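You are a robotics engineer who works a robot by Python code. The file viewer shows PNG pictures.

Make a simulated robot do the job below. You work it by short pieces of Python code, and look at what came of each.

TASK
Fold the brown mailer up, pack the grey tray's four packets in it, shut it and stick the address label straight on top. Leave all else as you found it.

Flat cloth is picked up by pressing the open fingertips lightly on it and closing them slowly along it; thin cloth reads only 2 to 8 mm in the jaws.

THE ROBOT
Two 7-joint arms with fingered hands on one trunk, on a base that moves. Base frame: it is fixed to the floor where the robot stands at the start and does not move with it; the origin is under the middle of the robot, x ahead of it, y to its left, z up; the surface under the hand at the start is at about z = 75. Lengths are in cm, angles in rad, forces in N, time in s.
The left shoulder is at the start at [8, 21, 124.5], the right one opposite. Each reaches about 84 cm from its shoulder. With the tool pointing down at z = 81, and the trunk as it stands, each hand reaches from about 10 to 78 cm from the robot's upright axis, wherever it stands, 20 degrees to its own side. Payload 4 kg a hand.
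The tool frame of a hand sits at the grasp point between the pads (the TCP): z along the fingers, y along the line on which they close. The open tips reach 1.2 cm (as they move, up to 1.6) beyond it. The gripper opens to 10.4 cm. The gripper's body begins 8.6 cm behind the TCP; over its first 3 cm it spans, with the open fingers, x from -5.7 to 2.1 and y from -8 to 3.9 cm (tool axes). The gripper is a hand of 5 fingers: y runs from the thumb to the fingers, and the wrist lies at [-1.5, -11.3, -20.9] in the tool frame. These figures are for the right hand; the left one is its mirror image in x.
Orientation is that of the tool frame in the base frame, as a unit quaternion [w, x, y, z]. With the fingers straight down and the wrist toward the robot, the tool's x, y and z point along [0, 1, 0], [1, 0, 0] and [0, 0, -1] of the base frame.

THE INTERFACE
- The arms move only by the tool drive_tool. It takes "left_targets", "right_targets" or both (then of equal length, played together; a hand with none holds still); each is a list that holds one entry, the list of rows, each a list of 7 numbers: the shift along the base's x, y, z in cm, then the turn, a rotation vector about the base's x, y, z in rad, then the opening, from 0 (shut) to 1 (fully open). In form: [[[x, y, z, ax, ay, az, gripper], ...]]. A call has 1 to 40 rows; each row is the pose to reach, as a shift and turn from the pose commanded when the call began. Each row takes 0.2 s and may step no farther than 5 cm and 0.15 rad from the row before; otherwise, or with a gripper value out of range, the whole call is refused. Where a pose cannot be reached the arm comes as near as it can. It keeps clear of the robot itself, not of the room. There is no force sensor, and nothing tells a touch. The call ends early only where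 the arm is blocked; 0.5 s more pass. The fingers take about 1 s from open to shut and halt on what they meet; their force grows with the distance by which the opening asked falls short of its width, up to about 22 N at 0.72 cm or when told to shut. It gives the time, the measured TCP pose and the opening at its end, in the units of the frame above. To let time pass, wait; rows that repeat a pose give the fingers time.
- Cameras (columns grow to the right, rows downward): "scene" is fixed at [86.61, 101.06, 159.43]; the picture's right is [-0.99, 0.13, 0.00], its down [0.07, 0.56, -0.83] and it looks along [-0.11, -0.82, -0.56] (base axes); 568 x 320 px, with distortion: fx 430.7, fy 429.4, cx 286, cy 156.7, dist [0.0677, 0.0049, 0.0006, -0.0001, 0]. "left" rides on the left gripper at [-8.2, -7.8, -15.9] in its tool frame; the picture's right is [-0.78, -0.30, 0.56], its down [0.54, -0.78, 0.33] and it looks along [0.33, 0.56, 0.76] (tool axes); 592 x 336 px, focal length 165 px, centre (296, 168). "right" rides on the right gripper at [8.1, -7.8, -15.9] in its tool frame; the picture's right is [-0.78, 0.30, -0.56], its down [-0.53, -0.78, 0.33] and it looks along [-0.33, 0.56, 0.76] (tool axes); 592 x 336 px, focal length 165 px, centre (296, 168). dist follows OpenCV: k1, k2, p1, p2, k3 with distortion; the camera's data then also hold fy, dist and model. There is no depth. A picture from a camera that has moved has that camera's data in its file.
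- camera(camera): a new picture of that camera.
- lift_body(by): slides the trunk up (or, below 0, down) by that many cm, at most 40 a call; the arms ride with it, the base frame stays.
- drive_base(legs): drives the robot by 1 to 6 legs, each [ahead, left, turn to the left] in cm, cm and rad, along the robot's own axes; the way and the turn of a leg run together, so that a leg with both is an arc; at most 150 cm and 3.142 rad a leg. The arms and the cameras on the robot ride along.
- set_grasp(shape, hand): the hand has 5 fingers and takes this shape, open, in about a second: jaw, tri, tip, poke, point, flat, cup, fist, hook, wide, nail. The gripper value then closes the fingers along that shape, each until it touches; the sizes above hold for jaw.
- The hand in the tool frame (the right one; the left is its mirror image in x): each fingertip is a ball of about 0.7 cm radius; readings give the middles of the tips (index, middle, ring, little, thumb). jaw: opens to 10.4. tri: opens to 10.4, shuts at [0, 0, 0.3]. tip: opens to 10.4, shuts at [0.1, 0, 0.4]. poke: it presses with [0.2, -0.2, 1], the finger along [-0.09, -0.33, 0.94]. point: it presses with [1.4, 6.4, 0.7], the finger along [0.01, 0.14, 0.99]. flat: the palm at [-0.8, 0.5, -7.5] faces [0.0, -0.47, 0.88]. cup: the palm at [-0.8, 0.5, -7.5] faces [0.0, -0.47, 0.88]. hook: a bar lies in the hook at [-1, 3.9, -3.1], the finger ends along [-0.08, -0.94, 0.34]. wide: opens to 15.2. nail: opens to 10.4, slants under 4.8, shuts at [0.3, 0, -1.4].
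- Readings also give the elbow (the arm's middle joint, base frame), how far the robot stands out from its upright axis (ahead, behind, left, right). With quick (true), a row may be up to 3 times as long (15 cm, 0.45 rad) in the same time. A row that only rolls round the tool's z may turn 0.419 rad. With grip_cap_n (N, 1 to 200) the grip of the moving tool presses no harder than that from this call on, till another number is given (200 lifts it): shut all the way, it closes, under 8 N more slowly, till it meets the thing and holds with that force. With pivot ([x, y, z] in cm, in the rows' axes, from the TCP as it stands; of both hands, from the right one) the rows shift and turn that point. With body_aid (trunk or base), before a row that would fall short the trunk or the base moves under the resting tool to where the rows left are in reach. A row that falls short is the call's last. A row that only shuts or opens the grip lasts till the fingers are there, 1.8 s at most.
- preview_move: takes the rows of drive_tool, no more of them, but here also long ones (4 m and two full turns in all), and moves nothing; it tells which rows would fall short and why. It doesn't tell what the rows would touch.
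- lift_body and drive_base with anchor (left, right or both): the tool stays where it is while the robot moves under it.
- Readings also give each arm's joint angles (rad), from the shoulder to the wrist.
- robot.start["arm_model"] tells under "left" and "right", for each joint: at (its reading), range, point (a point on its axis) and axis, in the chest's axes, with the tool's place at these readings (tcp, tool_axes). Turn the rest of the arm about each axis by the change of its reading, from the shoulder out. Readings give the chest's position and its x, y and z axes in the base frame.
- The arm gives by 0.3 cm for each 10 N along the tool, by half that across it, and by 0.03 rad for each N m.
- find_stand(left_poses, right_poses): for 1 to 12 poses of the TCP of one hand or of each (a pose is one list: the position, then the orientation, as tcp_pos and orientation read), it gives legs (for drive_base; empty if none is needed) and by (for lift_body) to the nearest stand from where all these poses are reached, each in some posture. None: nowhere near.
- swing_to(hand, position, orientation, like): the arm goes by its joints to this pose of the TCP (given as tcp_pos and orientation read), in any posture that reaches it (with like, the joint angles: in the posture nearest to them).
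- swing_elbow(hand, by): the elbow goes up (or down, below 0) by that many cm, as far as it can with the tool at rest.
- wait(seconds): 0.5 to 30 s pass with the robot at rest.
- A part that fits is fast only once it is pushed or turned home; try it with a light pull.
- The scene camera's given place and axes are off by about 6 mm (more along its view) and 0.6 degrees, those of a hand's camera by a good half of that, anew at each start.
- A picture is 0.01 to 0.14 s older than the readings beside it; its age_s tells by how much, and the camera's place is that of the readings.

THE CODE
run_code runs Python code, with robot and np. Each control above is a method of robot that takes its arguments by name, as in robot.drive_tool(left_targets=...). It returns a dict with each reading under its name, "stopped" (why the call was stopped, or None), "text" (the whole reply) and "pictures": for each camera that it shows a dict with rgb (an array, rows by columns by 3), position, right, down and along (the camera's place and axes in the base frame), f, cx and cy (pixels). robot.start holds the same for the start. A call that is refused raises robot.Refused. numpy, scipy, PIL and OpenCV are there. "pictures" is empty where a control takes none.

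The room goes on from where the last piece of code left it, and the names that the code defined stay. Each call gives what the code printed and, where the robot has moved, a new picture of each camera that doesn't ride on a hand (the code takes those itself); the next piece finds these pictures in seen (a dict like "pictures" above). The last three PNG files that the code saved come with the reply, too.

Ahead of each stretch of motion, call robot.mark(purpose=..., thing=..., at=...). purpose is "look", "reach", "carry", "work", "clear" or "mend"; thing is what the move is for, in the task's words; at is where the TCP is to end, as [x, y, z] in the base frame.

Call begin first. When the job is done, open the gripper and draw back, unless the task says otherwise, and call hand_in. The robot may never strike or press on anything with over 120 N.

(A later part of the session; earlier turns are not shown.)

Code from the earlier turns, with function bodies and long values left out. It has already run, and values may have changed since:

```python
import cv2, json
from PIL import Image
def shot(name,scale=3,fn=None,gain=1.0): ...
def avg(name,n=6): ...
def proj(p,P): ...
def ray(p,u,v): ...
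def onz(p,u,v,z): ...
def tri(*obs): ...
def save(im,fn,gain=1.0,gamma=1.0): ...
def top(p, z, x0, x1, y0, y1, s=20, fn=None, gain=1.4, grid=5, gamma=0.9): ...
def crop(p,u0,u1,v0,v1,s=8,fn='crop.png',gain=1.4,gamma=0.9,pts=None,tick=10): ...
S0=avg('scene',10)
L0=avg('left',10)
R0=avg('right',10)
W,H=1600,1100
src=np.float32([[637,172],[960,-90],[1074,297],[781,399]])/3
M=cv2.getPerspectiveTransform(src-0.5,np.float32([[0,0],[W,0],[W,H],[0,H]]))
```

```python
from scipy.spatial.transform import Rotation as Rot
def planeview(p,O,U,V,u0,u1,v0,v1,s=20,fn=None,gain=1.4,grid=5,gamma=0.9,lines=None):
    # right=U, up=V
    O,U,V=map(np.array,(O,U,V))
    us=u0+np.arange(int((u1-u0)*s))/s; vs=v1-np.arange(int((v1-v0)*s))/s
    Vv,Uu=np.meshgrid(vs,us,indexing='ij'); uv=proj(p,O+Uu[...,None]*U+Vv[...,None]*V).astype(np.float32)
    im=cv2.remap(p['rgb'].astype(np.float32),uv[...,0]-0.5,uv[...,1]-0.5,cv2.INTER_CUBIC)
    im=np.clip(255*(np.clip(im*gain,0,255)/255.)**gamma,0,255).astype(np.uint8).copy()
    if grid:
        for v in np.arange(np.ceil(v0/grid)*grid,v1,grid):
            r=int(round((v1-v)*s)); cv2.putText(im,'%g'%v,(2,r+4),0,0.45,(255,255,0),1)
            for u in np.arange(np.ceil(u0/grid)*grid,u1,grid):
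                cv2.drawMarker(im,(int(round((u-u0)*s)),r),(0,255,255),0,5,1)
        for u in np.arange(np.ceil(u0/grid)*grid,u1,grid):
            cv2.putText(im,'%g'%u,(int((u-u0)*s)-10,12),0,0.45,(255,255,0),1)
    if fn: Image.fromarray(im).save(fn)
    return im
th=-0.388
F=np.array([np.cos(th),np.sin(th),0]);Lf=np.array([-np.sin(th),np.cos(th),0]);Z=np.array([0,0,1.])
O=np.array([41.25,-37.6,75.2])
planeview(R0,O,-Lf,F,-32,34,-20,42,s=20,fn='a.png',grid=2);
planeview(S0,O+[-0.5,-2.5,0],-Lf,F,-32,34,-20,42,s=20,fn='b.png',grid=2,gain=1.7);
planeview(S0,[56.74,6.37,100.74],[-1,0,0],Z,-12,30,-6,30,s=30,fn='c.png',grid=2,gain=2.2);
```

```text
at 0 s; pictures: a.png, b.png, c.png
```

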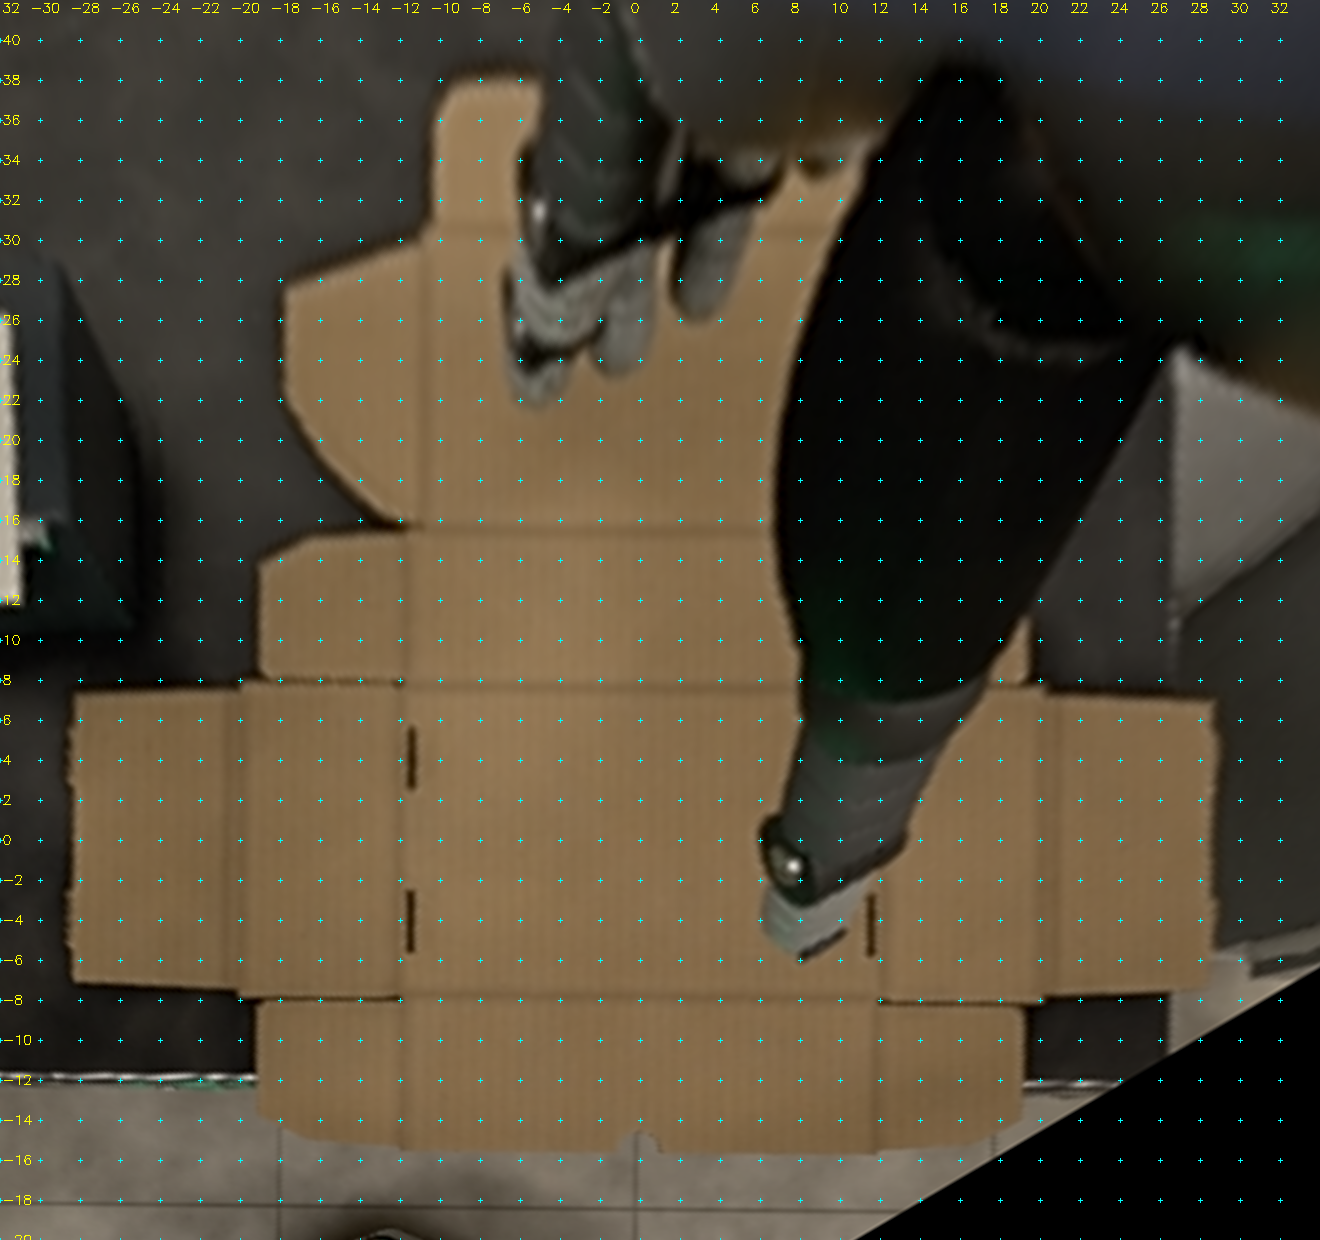

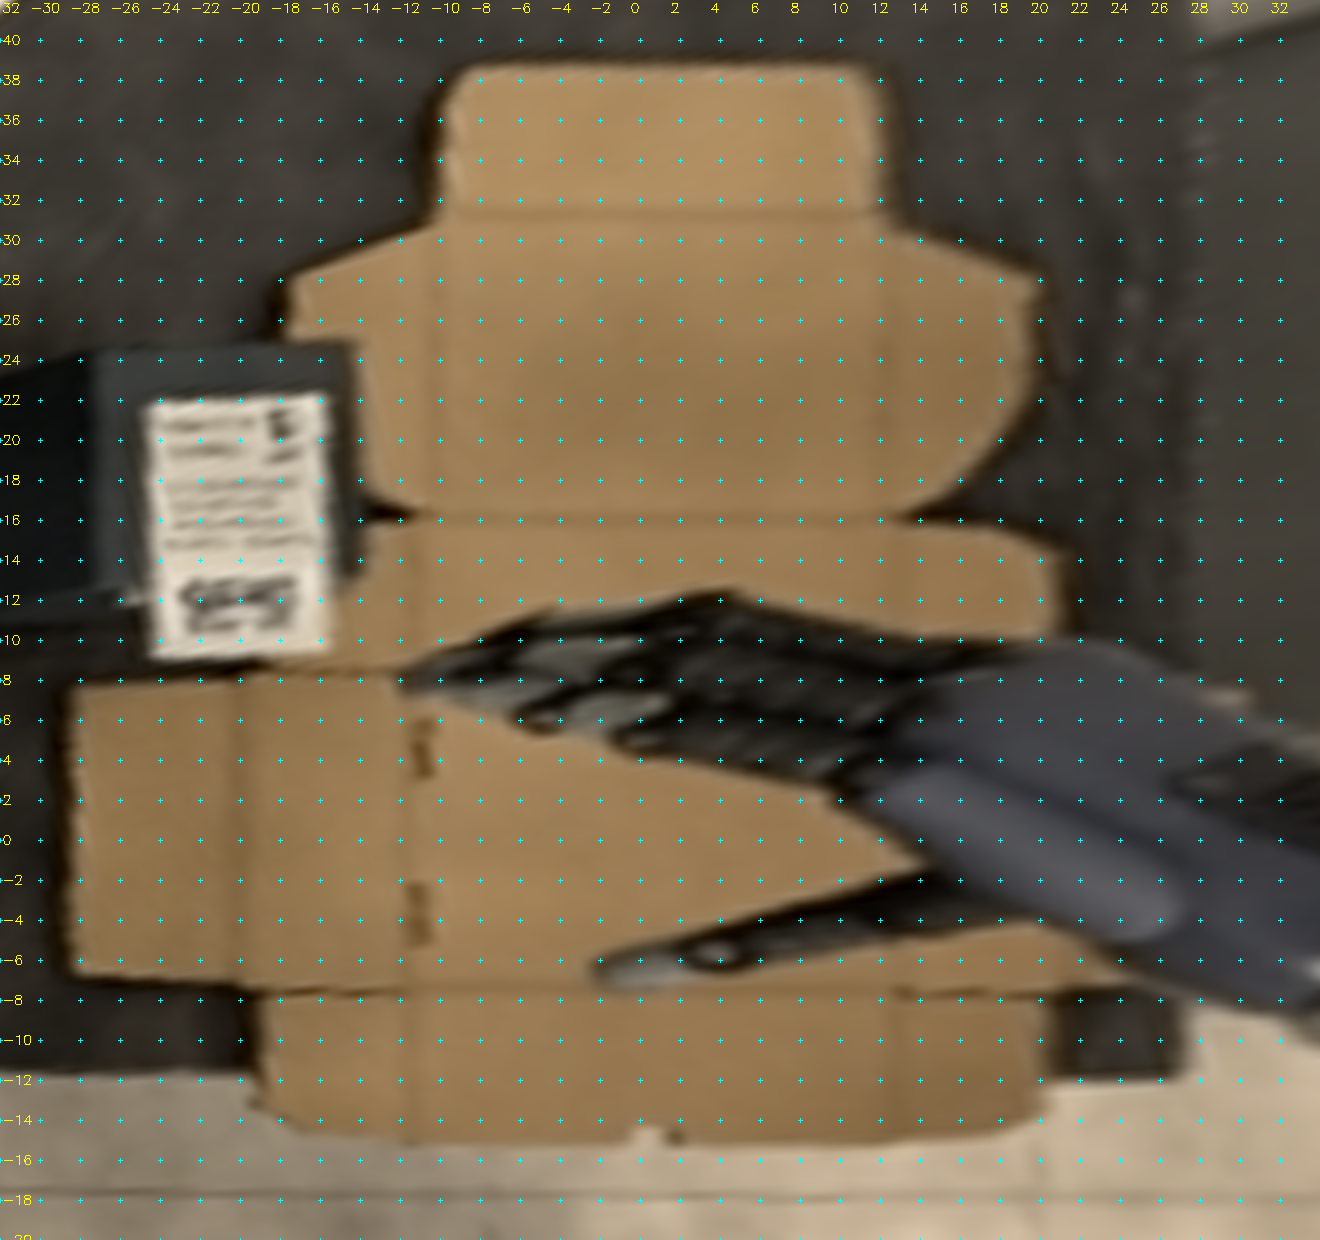

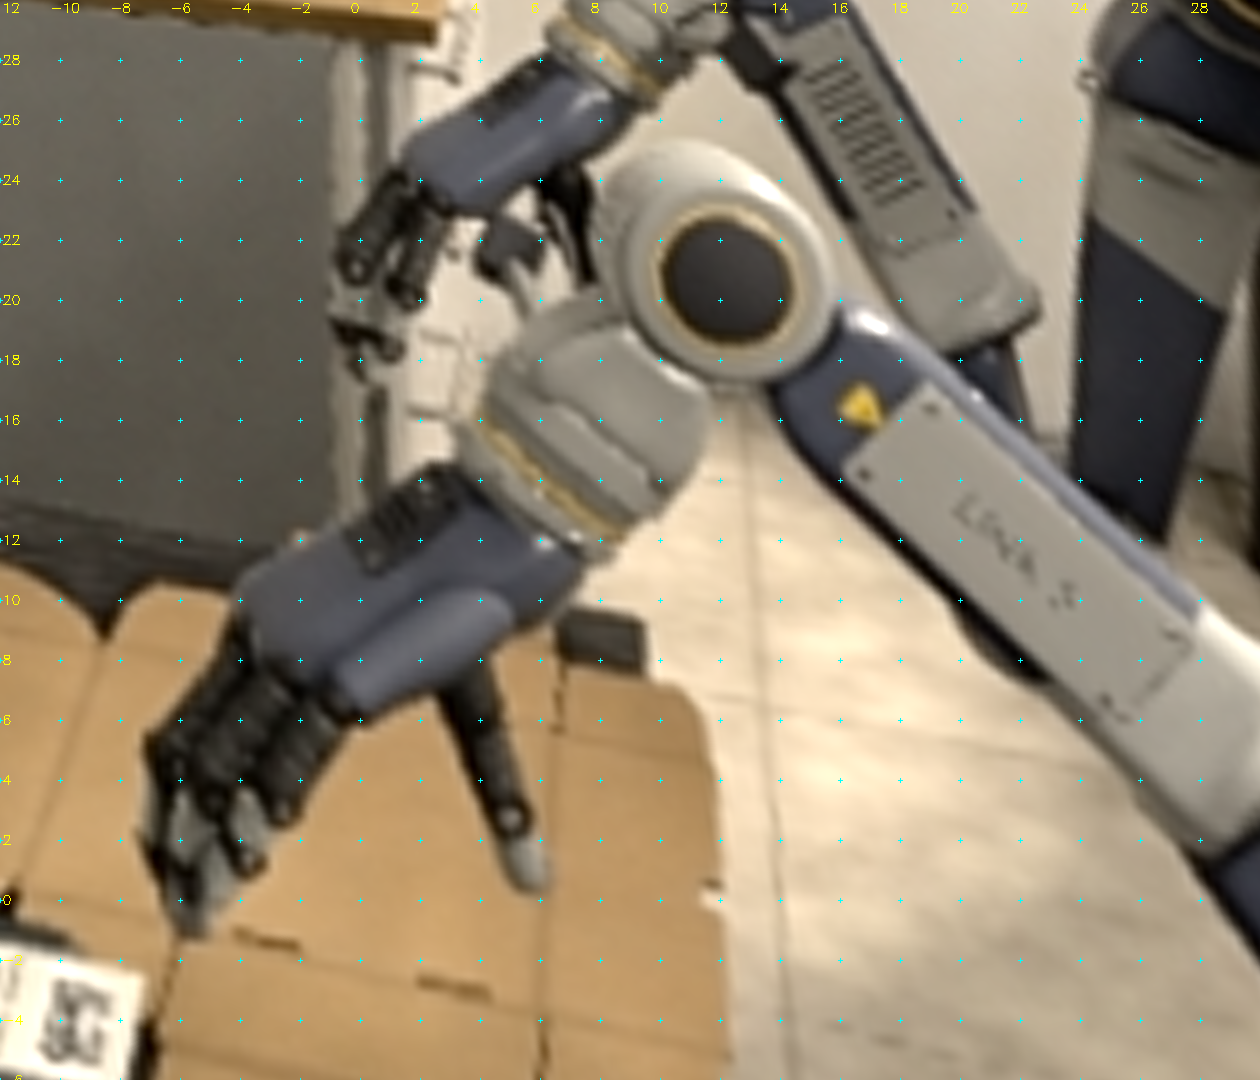

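```python
def T0(P): d=np.asarray(P)-O; return np.round([d@-Lf,d@F,np.asarray(P)[2]],1)
print('cab bottom',T0(onz(R0,965/3,965/3,0)), T0(onz(R0,1020/3,772/3,0)),T0(onz(R0,1200/3,790/3,0)))
for z in (80,90): print('cab top',T0(onz(S0,1122/3,60/3,z)),T0(onz(S0,831/3,38/3,z)))
print('bin',T0(onz(S0,1460/3,275/3,0)))
print('table far',T0(onz(S0,730/3,243/3,75)),T0(onz(S0,1175/3,293/3,75)))
# label corners
for a,b,c in [((1173,335),(714,205),(872,415)),((1307,285),(772,274),(972,425)),((1382,439),(669,315),(965,464)),((1219,477),(600,230),(857,452))]:
    X,e=tri((L0,a[0]/3,a[1]/3),(R0,b[0]/3,b[1]/3)); print('label',X.round(1),T0(X),e, (proj(S0,X)-np.array(c)/3).round(1))
X,e=tri((L0,1339/3,493/3),(R0,643/3,352/3)); print('blank',X.round(2),T0(X),e)
X,e=tri((L0,1421/3,722/3),(R0,465/3,416/3)); print('blank',X.round(2),T0(X),e)
X,e=tri((L0,1757/3,410/3),(R0,764/3,494/3)); print('blank',X.round(2),T0(X),e)
X,e=tri((L0,1434/3,205/3),(R0,853/3,371/3)); print('blank',X.round(2),T0(X),e)
X,e=tri((L0,1127/3,643/3),(R0,413/3,233/3)); print('tray',X.round(2),T0(X),e)
X,e=tri((L0,1083/3,411/3),(R0,644/3,190/3)); print('tray',X.round(2),T0(X),e)
crop(L0,270,390,125,230,s=11,fn='a.png');crop(R0,60,280,0,130,s=7,fn='b.png');crop(S0,245,355,125,265,s=9,fn='c.png',gain=2);
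```

```text
cab bottom [101.3  13.6   0. ] [92.6 59.6  0. ] [172.9 119.7   0. ]
cab top [123.4   5.6  80. ] [123.9  66.8  80. ]
cab top [89.6  3.6 90. ] [90.  57.1 90. ]
bin [216.4 -86.8   0. ]
table far [30.3 56.8 75. ] [ 30.2 -11.4  75. ]
label [ 71.4 -12.   82.9] [-35.1  18.2  82.9] [array([-0. ,  0.5]), array([ 0.3, -0.1])] [-2.9 15.5]
label [ 69.  -19.2  82.8] [-27.5  18.8  82.8] [array([ 0. , -0.1]), array([-0.1,  0. ])] [-32.2   0. ]
label [ 58.4 -15.4  82.3] [-27.1   7.5  82.3] [array([-0.1,  1.1]), array([ 0.7, -0.2])] [ 3.7 -7.8]
label [60.8 -8.1 82.8] [-34.7   6.9  82.8] [array([-0.1,  0.7]), array([ 0.6, -0.1])] [37.   7.8]
blank [ 58.6  -14.22  75.56] [-28.2   7.2  75.6] [array([-0. ,  0.3]), array([ 0.2, -0. ])]
blank [45.7  -8.85 75.33] [-28.3  -6.8  75.3] [array([-0.1,  1.4]), array([ 1.4, -0.2])]
blank [ 53.25 -29.68  75.07] [-11.9   8.1  75.1] [array([-0.2,  0.6]), array([ 0.3, -0.1])]
blank [ 73.4  -31.54  75.19] [-17.8  27.5  75.2] [array([ 0., -0.]), array([-0.1,  0. ])]
tray [55.84  2.33 75.58] [-42.5  -1.6  75.6] [array([-0. ,  0.3]), array([0.3, 0. ])]
tray [74.2  -4.79 76.52] [-42.8  18.1  76.5] [array([-0. ,  0.5]), array([ 0.5, -0.1])]
at 0 s; pictures: a.png, b.png, c.png
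```

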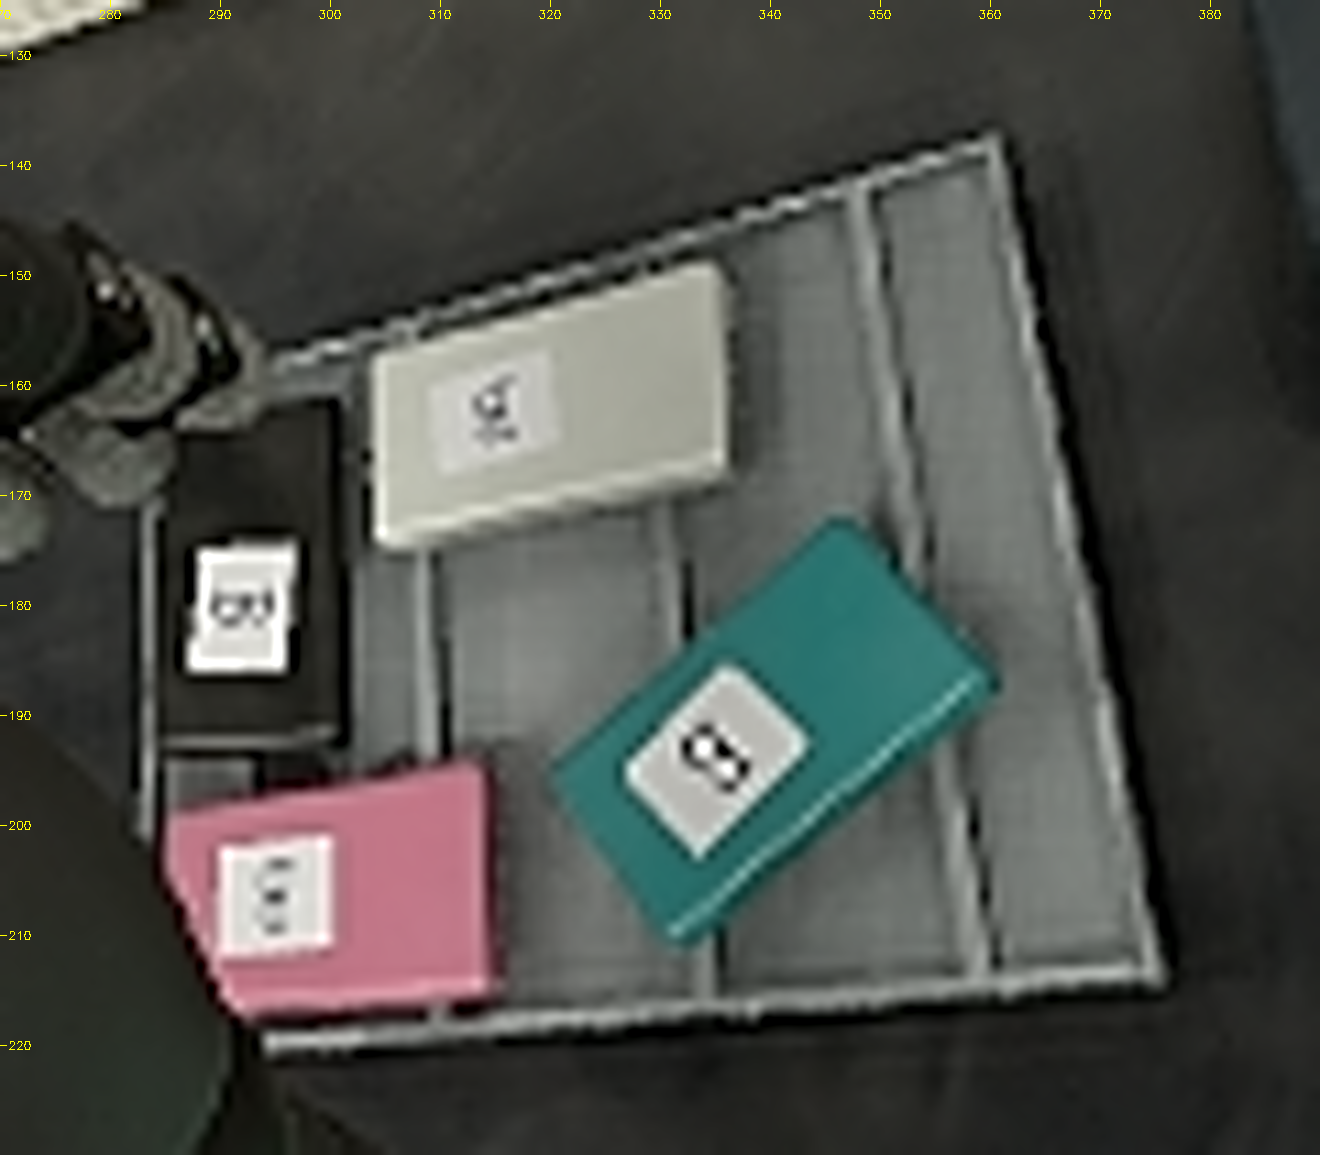

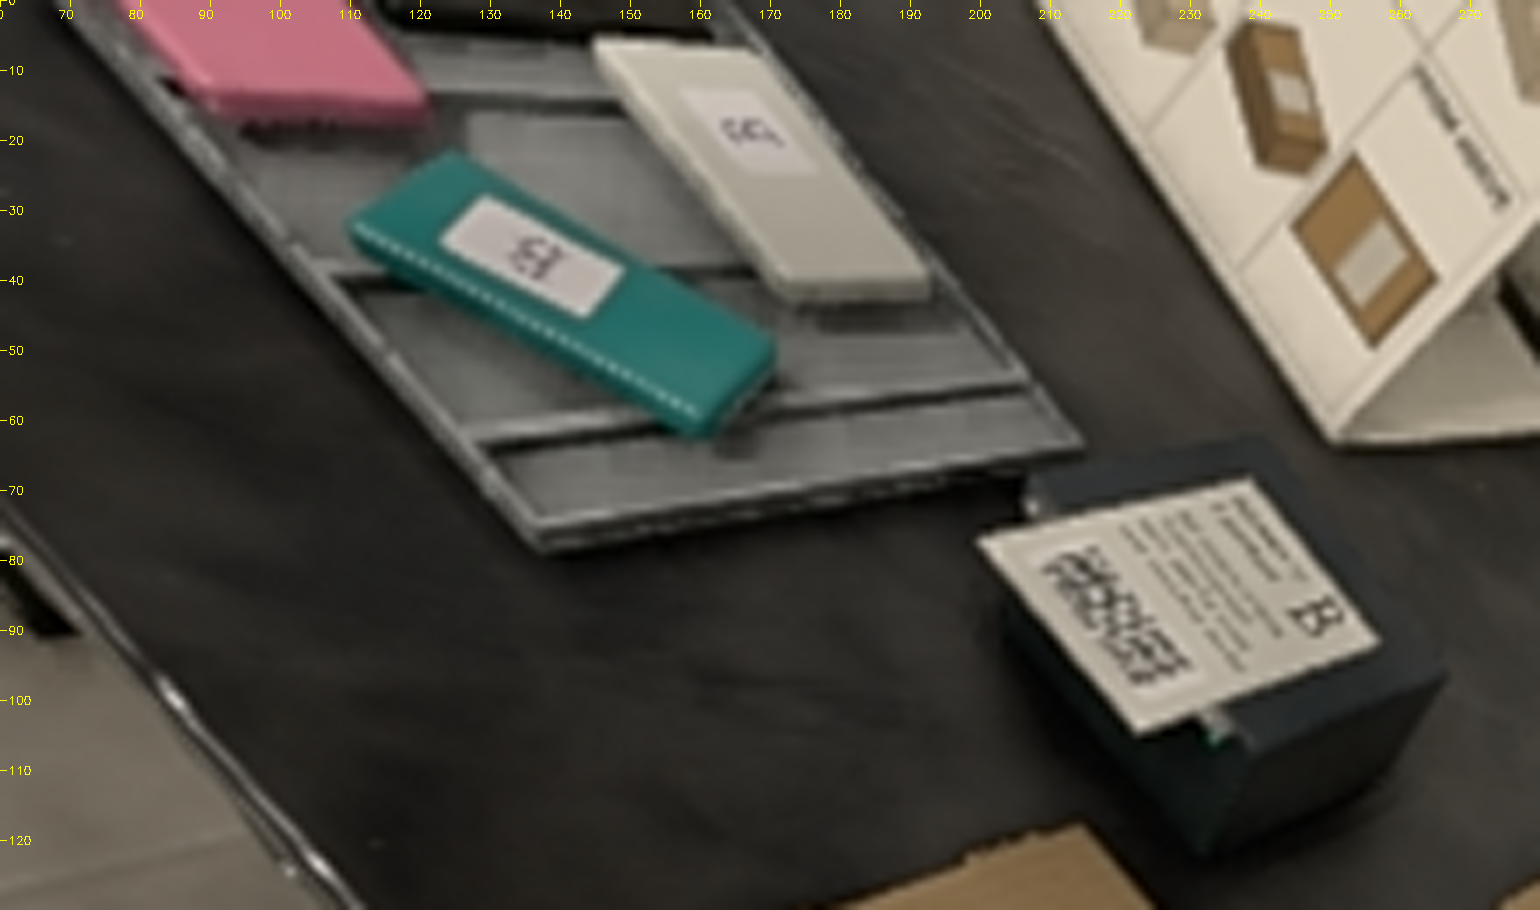

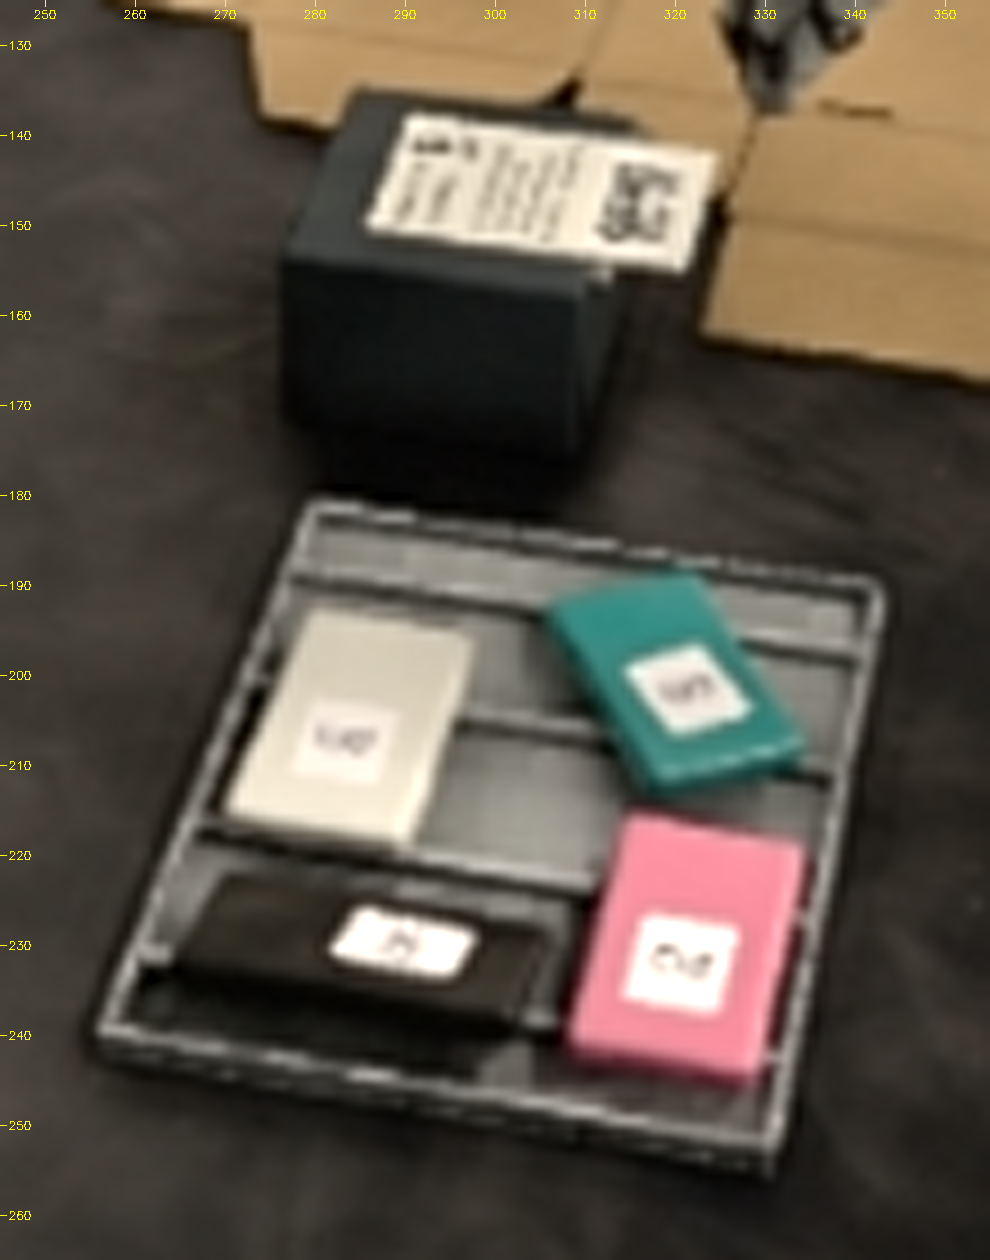

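```python
from scipy.optimize import least_squares
AM=robot.start['arm_model']
th=-0.395
F=np.array([np.cos(th),np.sin(th),0]);U=np.array([np.sin(th),-np.cos(th),0]);Z=np.array([0,0,1.])
O=np.array([41.25,-37.6,75.0]); RT=np.stack([U,F,Z],1)   # table frame -> base
def T2B(p): return O+np.asarray(p,float)@RT.T
def B2T(p): return (np.asarray(p,float)-O)@RT
def rv(a,t):
    a=np.asarray(a,float);a=a/np.linalg.norm(a);K=np.array([[0,-a[2],a[1]],[a[2],0,-a[0]],[-a[1],a[0],0]])
    return np.eye(3)+np.sin(t)*K+(1-np.cos(t))*K@K
def fk(side,q,full=False):
    m=AM[side];R=np.eye(3);t=np.zeros(3);pts=[];axs=[]
    for i in range(7):
        a=np.array(m['axis'][i]);p=np.array(m['point'][i])
        pts.append(R@p+t);axs.append(R@a)
        Ri=rv(a,q[i]-m['at'][i]); t=t+R@(p-Ri@p); R=R@Ri
    P=R@np.array(m['tcp'])+t; Rt=R@np.array(m['tool_axes']).T
    return (P,Rt,np.array(pts),np.array(axs)) if full else (P,Rt)
def ik(side,P,R,q0,it=80):
    lo,hi=np.array(AM[side]['range']).T; q=np.array(q0,float); mid=(lo+hi)/2; hw=(hi-lo)/2
    for k in range(it):
        p,r,pts,axs=fk(side,q,True)
        e=np.r_[(P-p)/20,Rot.from_matrix(R@r.T).as_rotvec()]
        J=np.vstack([np.cross(axs,p-pts).T/20,axs.T])
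        Jp=J.T@np.linalg.inv(J@J.T+1e-3*np.eye(6))
        g=-((q-mid)/hw)**7*0.5 if k<it-10 else 0*q
        dq=Jp@e+(np.eye(7)-Jp@J)@g
        dq*=min(1,0.3/max(1e-9,np.abs(dq).max())); q=np.clip(q+dq,lo,hi)
    p,r=fk(side,q)
    return q,np.linalg.norm(P-p),np.linalg.norm(Rot.from_matrix(R@r.T).as_rotvec()),np.minimum(q-lo,hi-q).min()
d2r=np.pi/180
R_DOWN=np.array([[-1,0,0],[0,1,0],[0,0,-1.]]).T  # in table frame: x=left,y=forward,z=down
def ori(yaw=0,pitch=0,roll=0):
    # yaw: ccw about up; pitch: tool z swung toward tool y (forward); roll: about the horizontal forward axis (+ = top leans right)
    return rv(Z,yaw*d2r)@rv([0,1,0],roll*d2r)@rv([1,0,0],pitch*d2r)@R_DOWN
def flat(yaw,dip,roll=0): return ori(yaw,28-dip,roll)
TIPF=np.array([0,10.6,-1.9])
def chest_ik(side,pT,RTool,stand,q0):
    su,sv,sz=stand  # robot axis in table frame, trunk lift
    Rc=np.array([[0,1,0],[-1,0,0],[0,0,1.]])  # table->chest
    return ik(side,Rc@(np.array(pT)-[su,sv+0.26,49.57+sz]),Rc@RTool,q0)
B=np.array([11.5,-7.5,0])
def tp(p,R,tip): return B+np.array(p)-R@tip,R
keys={'R fw0':('right',*tp((2,-14,-1.2),flat(40,20),TIPF)),'R fw1':('right',*tp((2,-4,6),flat(40,25),TIPF)),
'R lid0':('right',*tp((15,23,-1.2),flat(70,12),TIPF)),'R lid1':('right',*tp((9,3,13),flat(70,20),TIPF)),
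'R bear':('right',*tp((17,10,4),flat(80,30),TIPF)),'R fear':('right',*tp((17,-10,4),flat(40,40),TIPF)),
'R sw0':('right',*tp((24,0,-1.2),flat(90,15),TIPF)),'R sw1':('right',*tp((8,0,10),flat(90,40),TIPF)),
'R pinch':('right',*tp((11.7,0,4),ori(90),np.zeros(3))),'R pinch0':('right',*tp((14,0,10),ori(90,20),np.zeros(3))),
'L hold':('left',*tp((0,1,1),ori(-70),np.zeros(3))),'L hold2':('left',*tp((0,1,1),ori(-90,0,20),np.zeros(3))),'L start':('left',*tp((-11.5,8.5,1),ori(-70),np.zeros(3))),
'L sw0':('left',*tp((-18,-6,-1.2),flat(-20,20),TIPF)),'L bear':('left',*tp((-17,10,4),flat(-80,35),TIPF)),'L pinch':('left',*tp((-11.7,0,4),ori(-90),np.zeros(3)))}
print('now',B2T([0,0,75]))
for stand in [(12,-52,0),(12,-52,-12),(16,-52,-12),(16,-48,-10),(12,-58,-15)]:
    print(stand)
    for k,(s,p,R) in keys.items():
        q,ep,er,mg=chest_ik(s,p,R,stand,AM[s]['at'])
        P,_,pts,_=fk(s,q,True)
        print('  %-9s e=%.1f %.2f marg %.2f'%(k,ep,er,mg),q.round(2),'elb',(pts[3]+[0,0,124.5+stand[2]]).round(0),'wr',(pts[5]+[0,0,124.5+stand[2]]).round(0))
```

```text
1. 22. 95.] wr [39. 12. 96.]
  L start   e=0.0 0.00 marg 0.73 [ 0.22  0.51 -0.3   1.    0.76 -1.28 -1.31] elb [20. 24. 97.] wr [50. 23. 97.]
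  L sw0     e=0.0 0.00 marg 0.51 [-0.21 -0.64  0.32  1.7   1.   -0.5  -1.08] elb [-11.  25. 102.] wr [16. 28. 90.]
  L bear    e=0.0 0.00 marg 0.55 [ 0.66  0.76 -0.75  0.84  1.02 -1.46 -1.58] elb [ 22.  34. 102.] wr [ 52.  37. 100.]
  L pinch   e=0.0 0.00 marg 0.52 [ 0.66  0.46 -0.89  1.3   0.99 -1.48 -1.4 ] elb [16. 30. 97.] wr [ 46.  24. 100.]
(12, -52, -12)
  R fw0     e=0.0 0.00 marg 0.28 [-0.22 -0.88 -0.07  2.2   0.44 -0.65 -0.71] elb [-16. -26.  95.] wr [ 13. -18.  90.]
  R fw1     e=0.0 0.00 marg 0.28 [-0.14 -0.27 -0.06  2.28  0.3  -1.39 -0.46] elb [ -2. -23.  84.] wr [ 24. -17.  99.]
  R lid0    e=3.7 0.08 marg 0.00 [ 0.35  1.16  0.05  0.03  0.92 -1.3  -1.94] elb [ 33. -30.  99.] wr [ 60. -40.  89.]
  R lid1    e=0.0 0.00 marg 0.66 [ 1.21  0.94 -1.36  1.74  1.54 -1.31 -0.84] elb [ 14. -44.  94.] wr [ 40. -32. 104.]
  R bear    e=0.0 0.00 marg 0.61 [ 0.91  1.08 -1.31  1.08  1.62 -1.4  -1.34] elb [ 22. -43.  98.] wr [ 52. -38.  99.]
  R fear    e=0.0 0.00 marg 0.21 [-1.   -0.71  1.14  2.36  0.86 -1.53 -0.42] elb [ -5. -37.  90.] wr [ 22. -29. 102.]
  R sw0     e=0.0 0.00 marg 0.44 [ 1.09  0.96 -1.39  0.8   1.84 -1.57 -1.96] elb [ 17. -43.  95.] wr [ 46. -49.  87.]
  R sw1     e=0.0 0.00 marg 0.66 [ 0.92  1.35 -1.53  1.62  1.7  -1.35 -0.91] elb [ 24. -45. 106.] wr [ 46. -25. 108.]
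  R pinch   e=0.0 0.00 marg 0.70 [ 0.86  0.98 -1.43  1.55  1.51 -1.3  -1.  ] elb [ 22. -41.  96.] wr [ 46. -23. 100.]
  R pinch0  e=0.0 0.00 marg 0.61 [ 1.03  0.94 -1.31  1.5   1.85 -1.39 -1.24] elb [ 18. -42.  94.] wr [ 46. -31. 101.]
  L hold    e=0.0 0.00 marg 0.57 [ 0.19  0.43 -0.6   1.57  0.69 -1.44 -0.71] elb [18. 24. 85.] wr [43. 12. 97.]
  L hold2   e=0.0 0.00 marg 0.62 [ 0.13  0.3  -0.5   1.69  0.62 -1.39 -1.23] elb [15. 23. 83.] wr [39. 12. 96.]
  L start   e=0.0 0.00 marg 0.61 [ 0.54  0.7  -0.83  1.3   1.03 -1.4  -0.94] elb [23. 32. 89.] wr [50. 23. 97.]
  L sw0     e=0.0 0.00 marg 0.43 [ 0.22 -0.67  0.24  2.14  0.78 -0.97 -1.  ] elb [-12.  16.  90.] wr [16. 28. 90.]
  L bear    e=0.0 0.00 marg 0.61 [ 0.9   1.15 -1.36  1.11  1.6  -1.4  -1.28] elb [ 23.  44. 100.] wr [ 52.  37. 100.]
  L pinch   e=0.0 0.00 marg 0.70 [ 0.88  0.99 -1.44  1.55  1.53 -1.31 -1.02] elb [22. 42. 96.] wr [ 46.  24. 100.]
(16, -52, -12)
  R fw0     e=0.0 0.00 marg 0.37 [-0.39 -0.79 -0.2   2.17  0.03 -0.63 -0.24] elb [-13. -30.  93.] wr [ 13. -14.  90.]
  R fw1     e=0.0 0.00 marg 0.32 [-0.17 -0.22 -0.24  2.25  0.15 -1.36 -0.29] elb [ -1. -23.  84.] wr [ 24. -13.  99.]
  R lid0    e=2.8 0.07 marg 0.00 [ 0.28  1.13  0.05  0.03  0.96 -1.24 -1.92] elb [ 33. -28.  98.] wr [ 60. -36.  88.]
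  R lid1    e=0.0 0.00 marg 0.72 [ 1.11  0.89 -1.34  1.79  1.43 -1.29 -0.73] elb [ 16. -42.  93.] wr [ 40. -28. 104.]
  R bear    e=0.0 0.00 marg 0.64 [ 0.86  1.04 -1.28  1.15  1.55 -1.37 -1.24] elb [ 23. -42.  97.] wr [ 52. -34.  99.]
  R fear    e=0.0 0.00 marg 0.16 [-1.01 -0.58  0.99  2.4   0.68 -1.59 -0.32] elb [ -3. -35.  88.] wr [ 22. -25. 102.]
  R sw0     e=0.0 0.00 marg 0.50 [ 1.11  0.9  -1.4   0.94  1.79 -1.51 -1.85] elb [ 16. -43.  94.] wr [ 46. -45.  87.]
  R sw1     e=0.0 0.00 marg 0.68 [ 0.82  1.34 -1.52  1.63  1.66 -1.33 -0.81] elb [ 26. -44. 106.] wr [ 46. -21. 108.]
  R pinch   e=0.0 0.00 marg 0.71 [ 0.75  0.93 -1.38  1.55  1.43 -1.3  -0.91] elb [ 24. -39.  94.] wr [ 46. -19. 100.]
  R pinch0  e=0.0 0.00 marg 0.66 [ 0.94  0.89 -1.28  1.54  1.77 -1.35 -1.16] elb [ 20. -41.  93.] wr [ 46. -27. 101.]
  L hold    e=0.0 0.00 marg 0.53 [ 0.37  0.42 -0.69  1.61  0.75 -1.48 -0.78] elb [17. 26. 85.] wr [43. 16. 97.]
  L hold2   e=0.0 0.00 marg 0.56 [ 0.28  0.27 -0.52  1.72  0.67 -1.45 -1.33] elb [14. 24. 83.] wr [39. 16. 96.]
  L start   e=0.0 0.00 marg 0.61 [ 0.68  0.75 -0.93  1.28  1.13 -1.4  -1.  ] elb [22. 35. 90.] wr [50. 27. 97.]
  L sw0     e=0.0 0.00 marg 0.48 [ 0.22 -0.58  0.41  2.08  0.9  -1.1  -1.1 ] elb [-10.  16.  88.] wr [16. 32. 90.]
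  L bear    e=0.0 0.00 marg 0.58 [ 0.94  1.18 -1.37  1.03  1.65 -1.43 -1.39] elb [ 22.  44. 101.] wr [ 52.  41. 100.]
  L pinch   e=0.0 0.00 marg 0.68 [ 0.98  1.03 -1.48  1.53  1.6  -1.33 -1.12] elb [20. 43. 97.] wr [ 46.  28. 100.]
(16, -48, -10)
  R fw0     e=0.0 0.00 marg 0.25 [-0.46 -0.9  -0.25  2.12 -0.18 -0.45 -0.03] elb [-14. -32.  97.] wr [  9. -14.  90.]
  R fw1     e=0.0 0.00 marg 0.28 [-0.17 -0.44 -0.29  2.29  0.08 -1.2  -0.31] elb [ -6. -24.  88.] wr [ 20. -13.  99.]
  R lid0    e=0.0 0.00 marg 0.40 [ 0.34  0.84 -0.17  0.43  1.09 -1.33 -1.77] elb [ 27. -28.  93.] wr [ 56. -36.  86.]
  R lid1    e=0.0 0.00 marg 0.59 [ 1.28  0.72 -1.41  1.91  1.32 -1.36 -0.76] elb [ 12. -40.  92.] wr [ 36. -28. 104.]
  R bear    e=0.0 0.00 marg 0.65 [ 1.    0.95 -1.36  1.31  1.49 -1.36 -1.21] elb [ 19. -42.  97.] wr [ 48. -34.  99.]
  R fear    e=0.0 0.00 marg 0.11 [-0.48 -0.66  0.56  2.45  0.57 -1.49 -0.55] elb [-10. -29.  92.] wr [ 18. -25. 102.]
  R sw0     e=0.0 0.00 marg 0.51 [ 1.26  0.84 -1.49  1.05  1.75 -1.49 -1.87] elb [ 13. -43.  94.] wr [ 42. -45.  87.]
  R sw1     e=0.0 0.00 marg 0.71 [ 0.92  1.28 -1.58  1.78  1.57 -1.3  -0.74] elb [ 24. -45. 106.] wr [ 42. -21. 108.]
  R pinch   e=0.0 0.00 marg 0.68 [ 0.86  0.79 -1.43  1.68  1.3  -1.33 -0.9 ] elb [ 20. -38.  93.] wr [ 42. -19. 100.]
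  R pinch0  e=0.0 0.00 marg 0.67 [ 1.09  0.8  -1.39  1.67  1.7  -1.34 -1.16] elb [ 16. -41.  93.] wr [ 42. -27. 101.]
  L hold    e=0.0 0.00 marg 0.49 [ 0.2   0.21 -0.43  1.72  0.61 -1.52 -0.89] elb [12. 23. 85.] wr [39. 16. 97.]
  L hold2   e=0.0 0.00 marg 0.56 [ 0.09  0.09 -0.29  1.82  0.59 -1.44 -1.42] elb [ 8. 22. 84.] wr [35. 16. 96.]
  L start   e=0.0 0.00 marg 0.56 [ 0.76  0.58 -0.92  1.42  1.02 -1.45 -1.03] elb [18. 33. 89.] wr [46. 27. 97.]
  L sw0     e=0.0 0.00 marg 0.48 [ 0.44 -0.67  0.36  2.05  0.99 -1.14 -1.34] elb [-10.  12.  92.] wr [12. 32. 90.]
  L bear    e=0.0 0.00 marg 0.61 [ 1.08  1.11 -1.44  1.2   1.61 -1.39 -1.36] elb [ 19.  46. 101.] wr [ 48.  41. 100.]
  L pinch   e=0.0 0.00 marg 0.68 [ 1.12  0.94 -1.56  1.66  1.51 -1.32 -1.11] elb [17. 44. 97.] wr [ 42.  28. 100.]
(12, -58, -15)
  R fw0     e=0.0 0.00 marg 0.34 [-0.07 -0.61 -0.09  2.23  0.42 -0.97 -0.7 ] elb [-11. -22.  86.] wr [ 19. -18.  90.]
  R fw1     e=0.0 0.00 marg 0.40 [ 0.01  0.04 -0.17  2.16  0.34 -1.57 -0.42] elb [  7. -21.  79.] wr [ 30. -17.  99.]
  R lid0    e=16.0 0.38 marg 0.00 [ 0.34  1.4   0.08  0.03  0.91 -1.23 -1.96] elb [ 35. -30. 102.] wr [ 64. -41. 100.]
  R lid1    e=0.0 0.00 marg 0.71 [ 1.    1.08 -1.25  1.53  1.63 -1.3  -0.85] elb [ 20. -44.  95.] wr [ 46. -32. 104.]
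  R bear    e=0.0 0.00 marg 0.54 [ 0.68  1.19 -1.14  0.77  1.6  -1.47 -1.42] elb [ 28. -40.  98.] wr [ 58. -38.  99.]
  R fear    e=0.0 0.00 marg 0.25 [ 1.62  0.57 -1.48  2.23  0.88 -1.75 -0.35] elb [  5. -37.  84.] wr [ 28. -29. 102.]
  R sw0     e=0.0 0.00 marg 0.37 [ 0.84  1.06 -1.21  0.53  1.82 -1.64 -1.98] elb [ 24. -41.  94.] wr [ 52. -49.  87.]
  R sw1     e=0.0 0.00 marg 0.59 [ 0.76  1.43 -1.45  1.36  1.78 -1.42 -1.01] elb [ 28. -43. 105.] wr [ 52. -25. 108.]
  R pinch   e=0.0 0.00 marg 0.67 [ 0.69  1.12 -1.33  1.31  1.63 -1.33 -1.07] elb [ 27. -39.  96.] wr [ 52. -23. 100.]
  R pinch0  e=0.0 0.00 marg 0.57 [ 0.82  1.06 -1.16  1.26  1.9  -1.44 -1.26] elb [ 24. -41.  94.] wr [ 52. -31. 101.]
  L hold    e=0.0 0.00 marg 0.62 [ 0.23  0.7  -0.73  1.37  0.87 -1.38 -0.66] elb [25. 27. 86.] wr [49. 12. 97.]
  L hold2   e=0.0 0.00 marg 0.66 [ 0.23  0.57 -0.67  1.5   0.79 -1.35 -1.15] elb [22. 26. 83.] wr [45. 12. 96.]
  L start   e=0.0 0.00 marg 0.62 [ 0.4   0.9  -0.75  1.03  1.11 -1.38 -0.99] elb [28. 31. 90.] wr [56. 23. 97.]
  L sw0     e=0.0 0.00 marg 0.43 [ 0.06 -0.42  0.29  2.13  0.62 -1.11 -0.73] elb [-6. 20. 83.] wr [22. 28. 90.]
  L bear    e=0.0 0.00 marg 0.53 [ 0.68  1.24 -1.2   0.79  1.59 -1.47 -1.37] elb [28. 40. 99.] wr [ 58.  37. 100.]
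  L pinch   e=0.0 0.00 marg 0.66 [ 0.71  1.12 -1.34  1.31  1.64 -1.34 -1.09] elb [27. 40. 96.] wr [ 52.  24. 100.]
at 0 s; pictures: none, as the robot has not moved
```

```python
def Q2R(q): return Rot.from_quat([q[1],q[2],q[3],q[0]]).as_matrix()
def R2Q(R): x,y,z,w=Rot.from_matrix(R).as_quat(); return [w,x,y,z]
last=robot.start
def show(r):
    global last; last=r
    print('stopped:',r['stopped'],'t',r.get('clock'))
    for s in('left','right'):
        R=RT.T@Q2R(r[s+'_orientation'])
        print(s,B2T(r[s+'_tcp_pos']).round(2),'y',R[:,1].round(2),'z',R[:,2].round(2),'w',r[s+'_gripper_width'],'q',np.round(r[s+'_joint angles'],2),'elb',B2T(r[s+'_elbow']).round(0))
robot.mark(purpose='reach',thing='brown mailer',at=T2B([9.6,7.7,15.7]).tolist())
r=robot.drive_base(legs=[[-3.45,-35.1,-0.395]]); show(r); print(r['text'])
r=robot.lift_body(by=-10); show(r)
x,y,h=r['robot x, y, heading']; print(B2T([x,y,75]),h)
S1=avg('scene',6);L1=avg('left',6);R1=avg('right',6)
save(cv2.resize(L1['rgb'],None,fx=2.5,fy=2.5,interpolation=cv2.INTER_CUBIC),'a.png',1.3);save(cv2.resize(R1['rgb'],None,fx=2.5,fy=2.5,interpolation=cv2.INTER_CUBIC),'b.png',1.3)
planeview(L1,O+[0,0,0.2],U,F,-32,34,-20,42,s=20,fn='c.png',grid=2);
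```

```text
stopped: None t 2.8
left [10.22  7.33 25.62] y [ 0.01  1.   -0.  ] z [-0. -0. -1.] w 10.39 q [-0.26  0.71 -0.11  1.58 -0.15 -1.68  0.3 ] elb [ -0. -23.  26.]
right [ 47.88 -11.87  25.89] y [ 0.01  1.   -0.  ] z [-0. -0. -1.] w 10.36 q [ 0.39  0.33  0.22  2.26  0.32 -2.01 -0.39] elb [ 40. -34.  21.]
clock: 2.8
left_tcp_pos: [44.08, -49.85, 100.62]
left_orientation: [-0.002, 0.836, 0.549, 0.0]
left_gripper_width: 10.39
left_shape: jaw
left_fingertips: [[-0.58, 5.78, 0.31], [1.16, 5.88, 0.39], [2.7, 6.06, -0.01], [4.35, 5.65, -1.95], [0.02, -5.97, 0.15]]
left_joint angles: [-0.265, 0.714, -0.106, 1.581, -0.15, -1.681, 0.304]
left_elbow: [19.72, -28.3, 100.69]
right_tcp_pos: [11.87, -77.23, 100.89]
right_orientation: [-0.002, 0.835, 0.55, 0.0]
right_gripper_width: 10.36
right_shape: jaw
right_fingertips: [[0.68, 5.84, 0.26], [-1.0, 5.85, 0.45], [-2.8, 5.94, -0.01], [-4.28, 5.71, -1.94], [0.08, -5.89, 0.21]]
right_joint angles: [0.393, 0.332, 0.215, 2.257, 0.316, -2.014, -0.393]
right_elbow: [-5.48, -61.0, 95.79]
trunk travel left (down, up): [-62.0, 22.0]
robot x, y, heading: [-10.31, -33.34, -0.405]
stands out: [64.2, 27.0, 28.7, 38.0]
chest position: [-10.06, -33.23, 124.53]
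chest axes: [[0.9179, -0.3968, -0.002], [0.3968, 0.9179, 0.0015], [0.0013, -0.0021, 1.0]]
stopped: None t 4.6
left [10.05  7.43 15.77] y [ 0.01  1.   -0.  ] z [-0. -0. -1.] w 10.39 q [-0.26  0.71 -0.11  1.58 -0.15 -1.68  0.3 ] elb [ -1. -24.  16.]
right [ 47.88 -11.88  15.86] y [ 0.01  1.   -0.  ] z [ 0. -0. -1.] w 10.36 q [ 0.39  0.32  0.21  2.26  0.32 -2.01 -0.39] elb [ 39. -34.  11.]
[ 15.90874485 -49.22898574   0.        ] -0.405
at 5 s; pictures: scene, a.png, b.png, c.png
```

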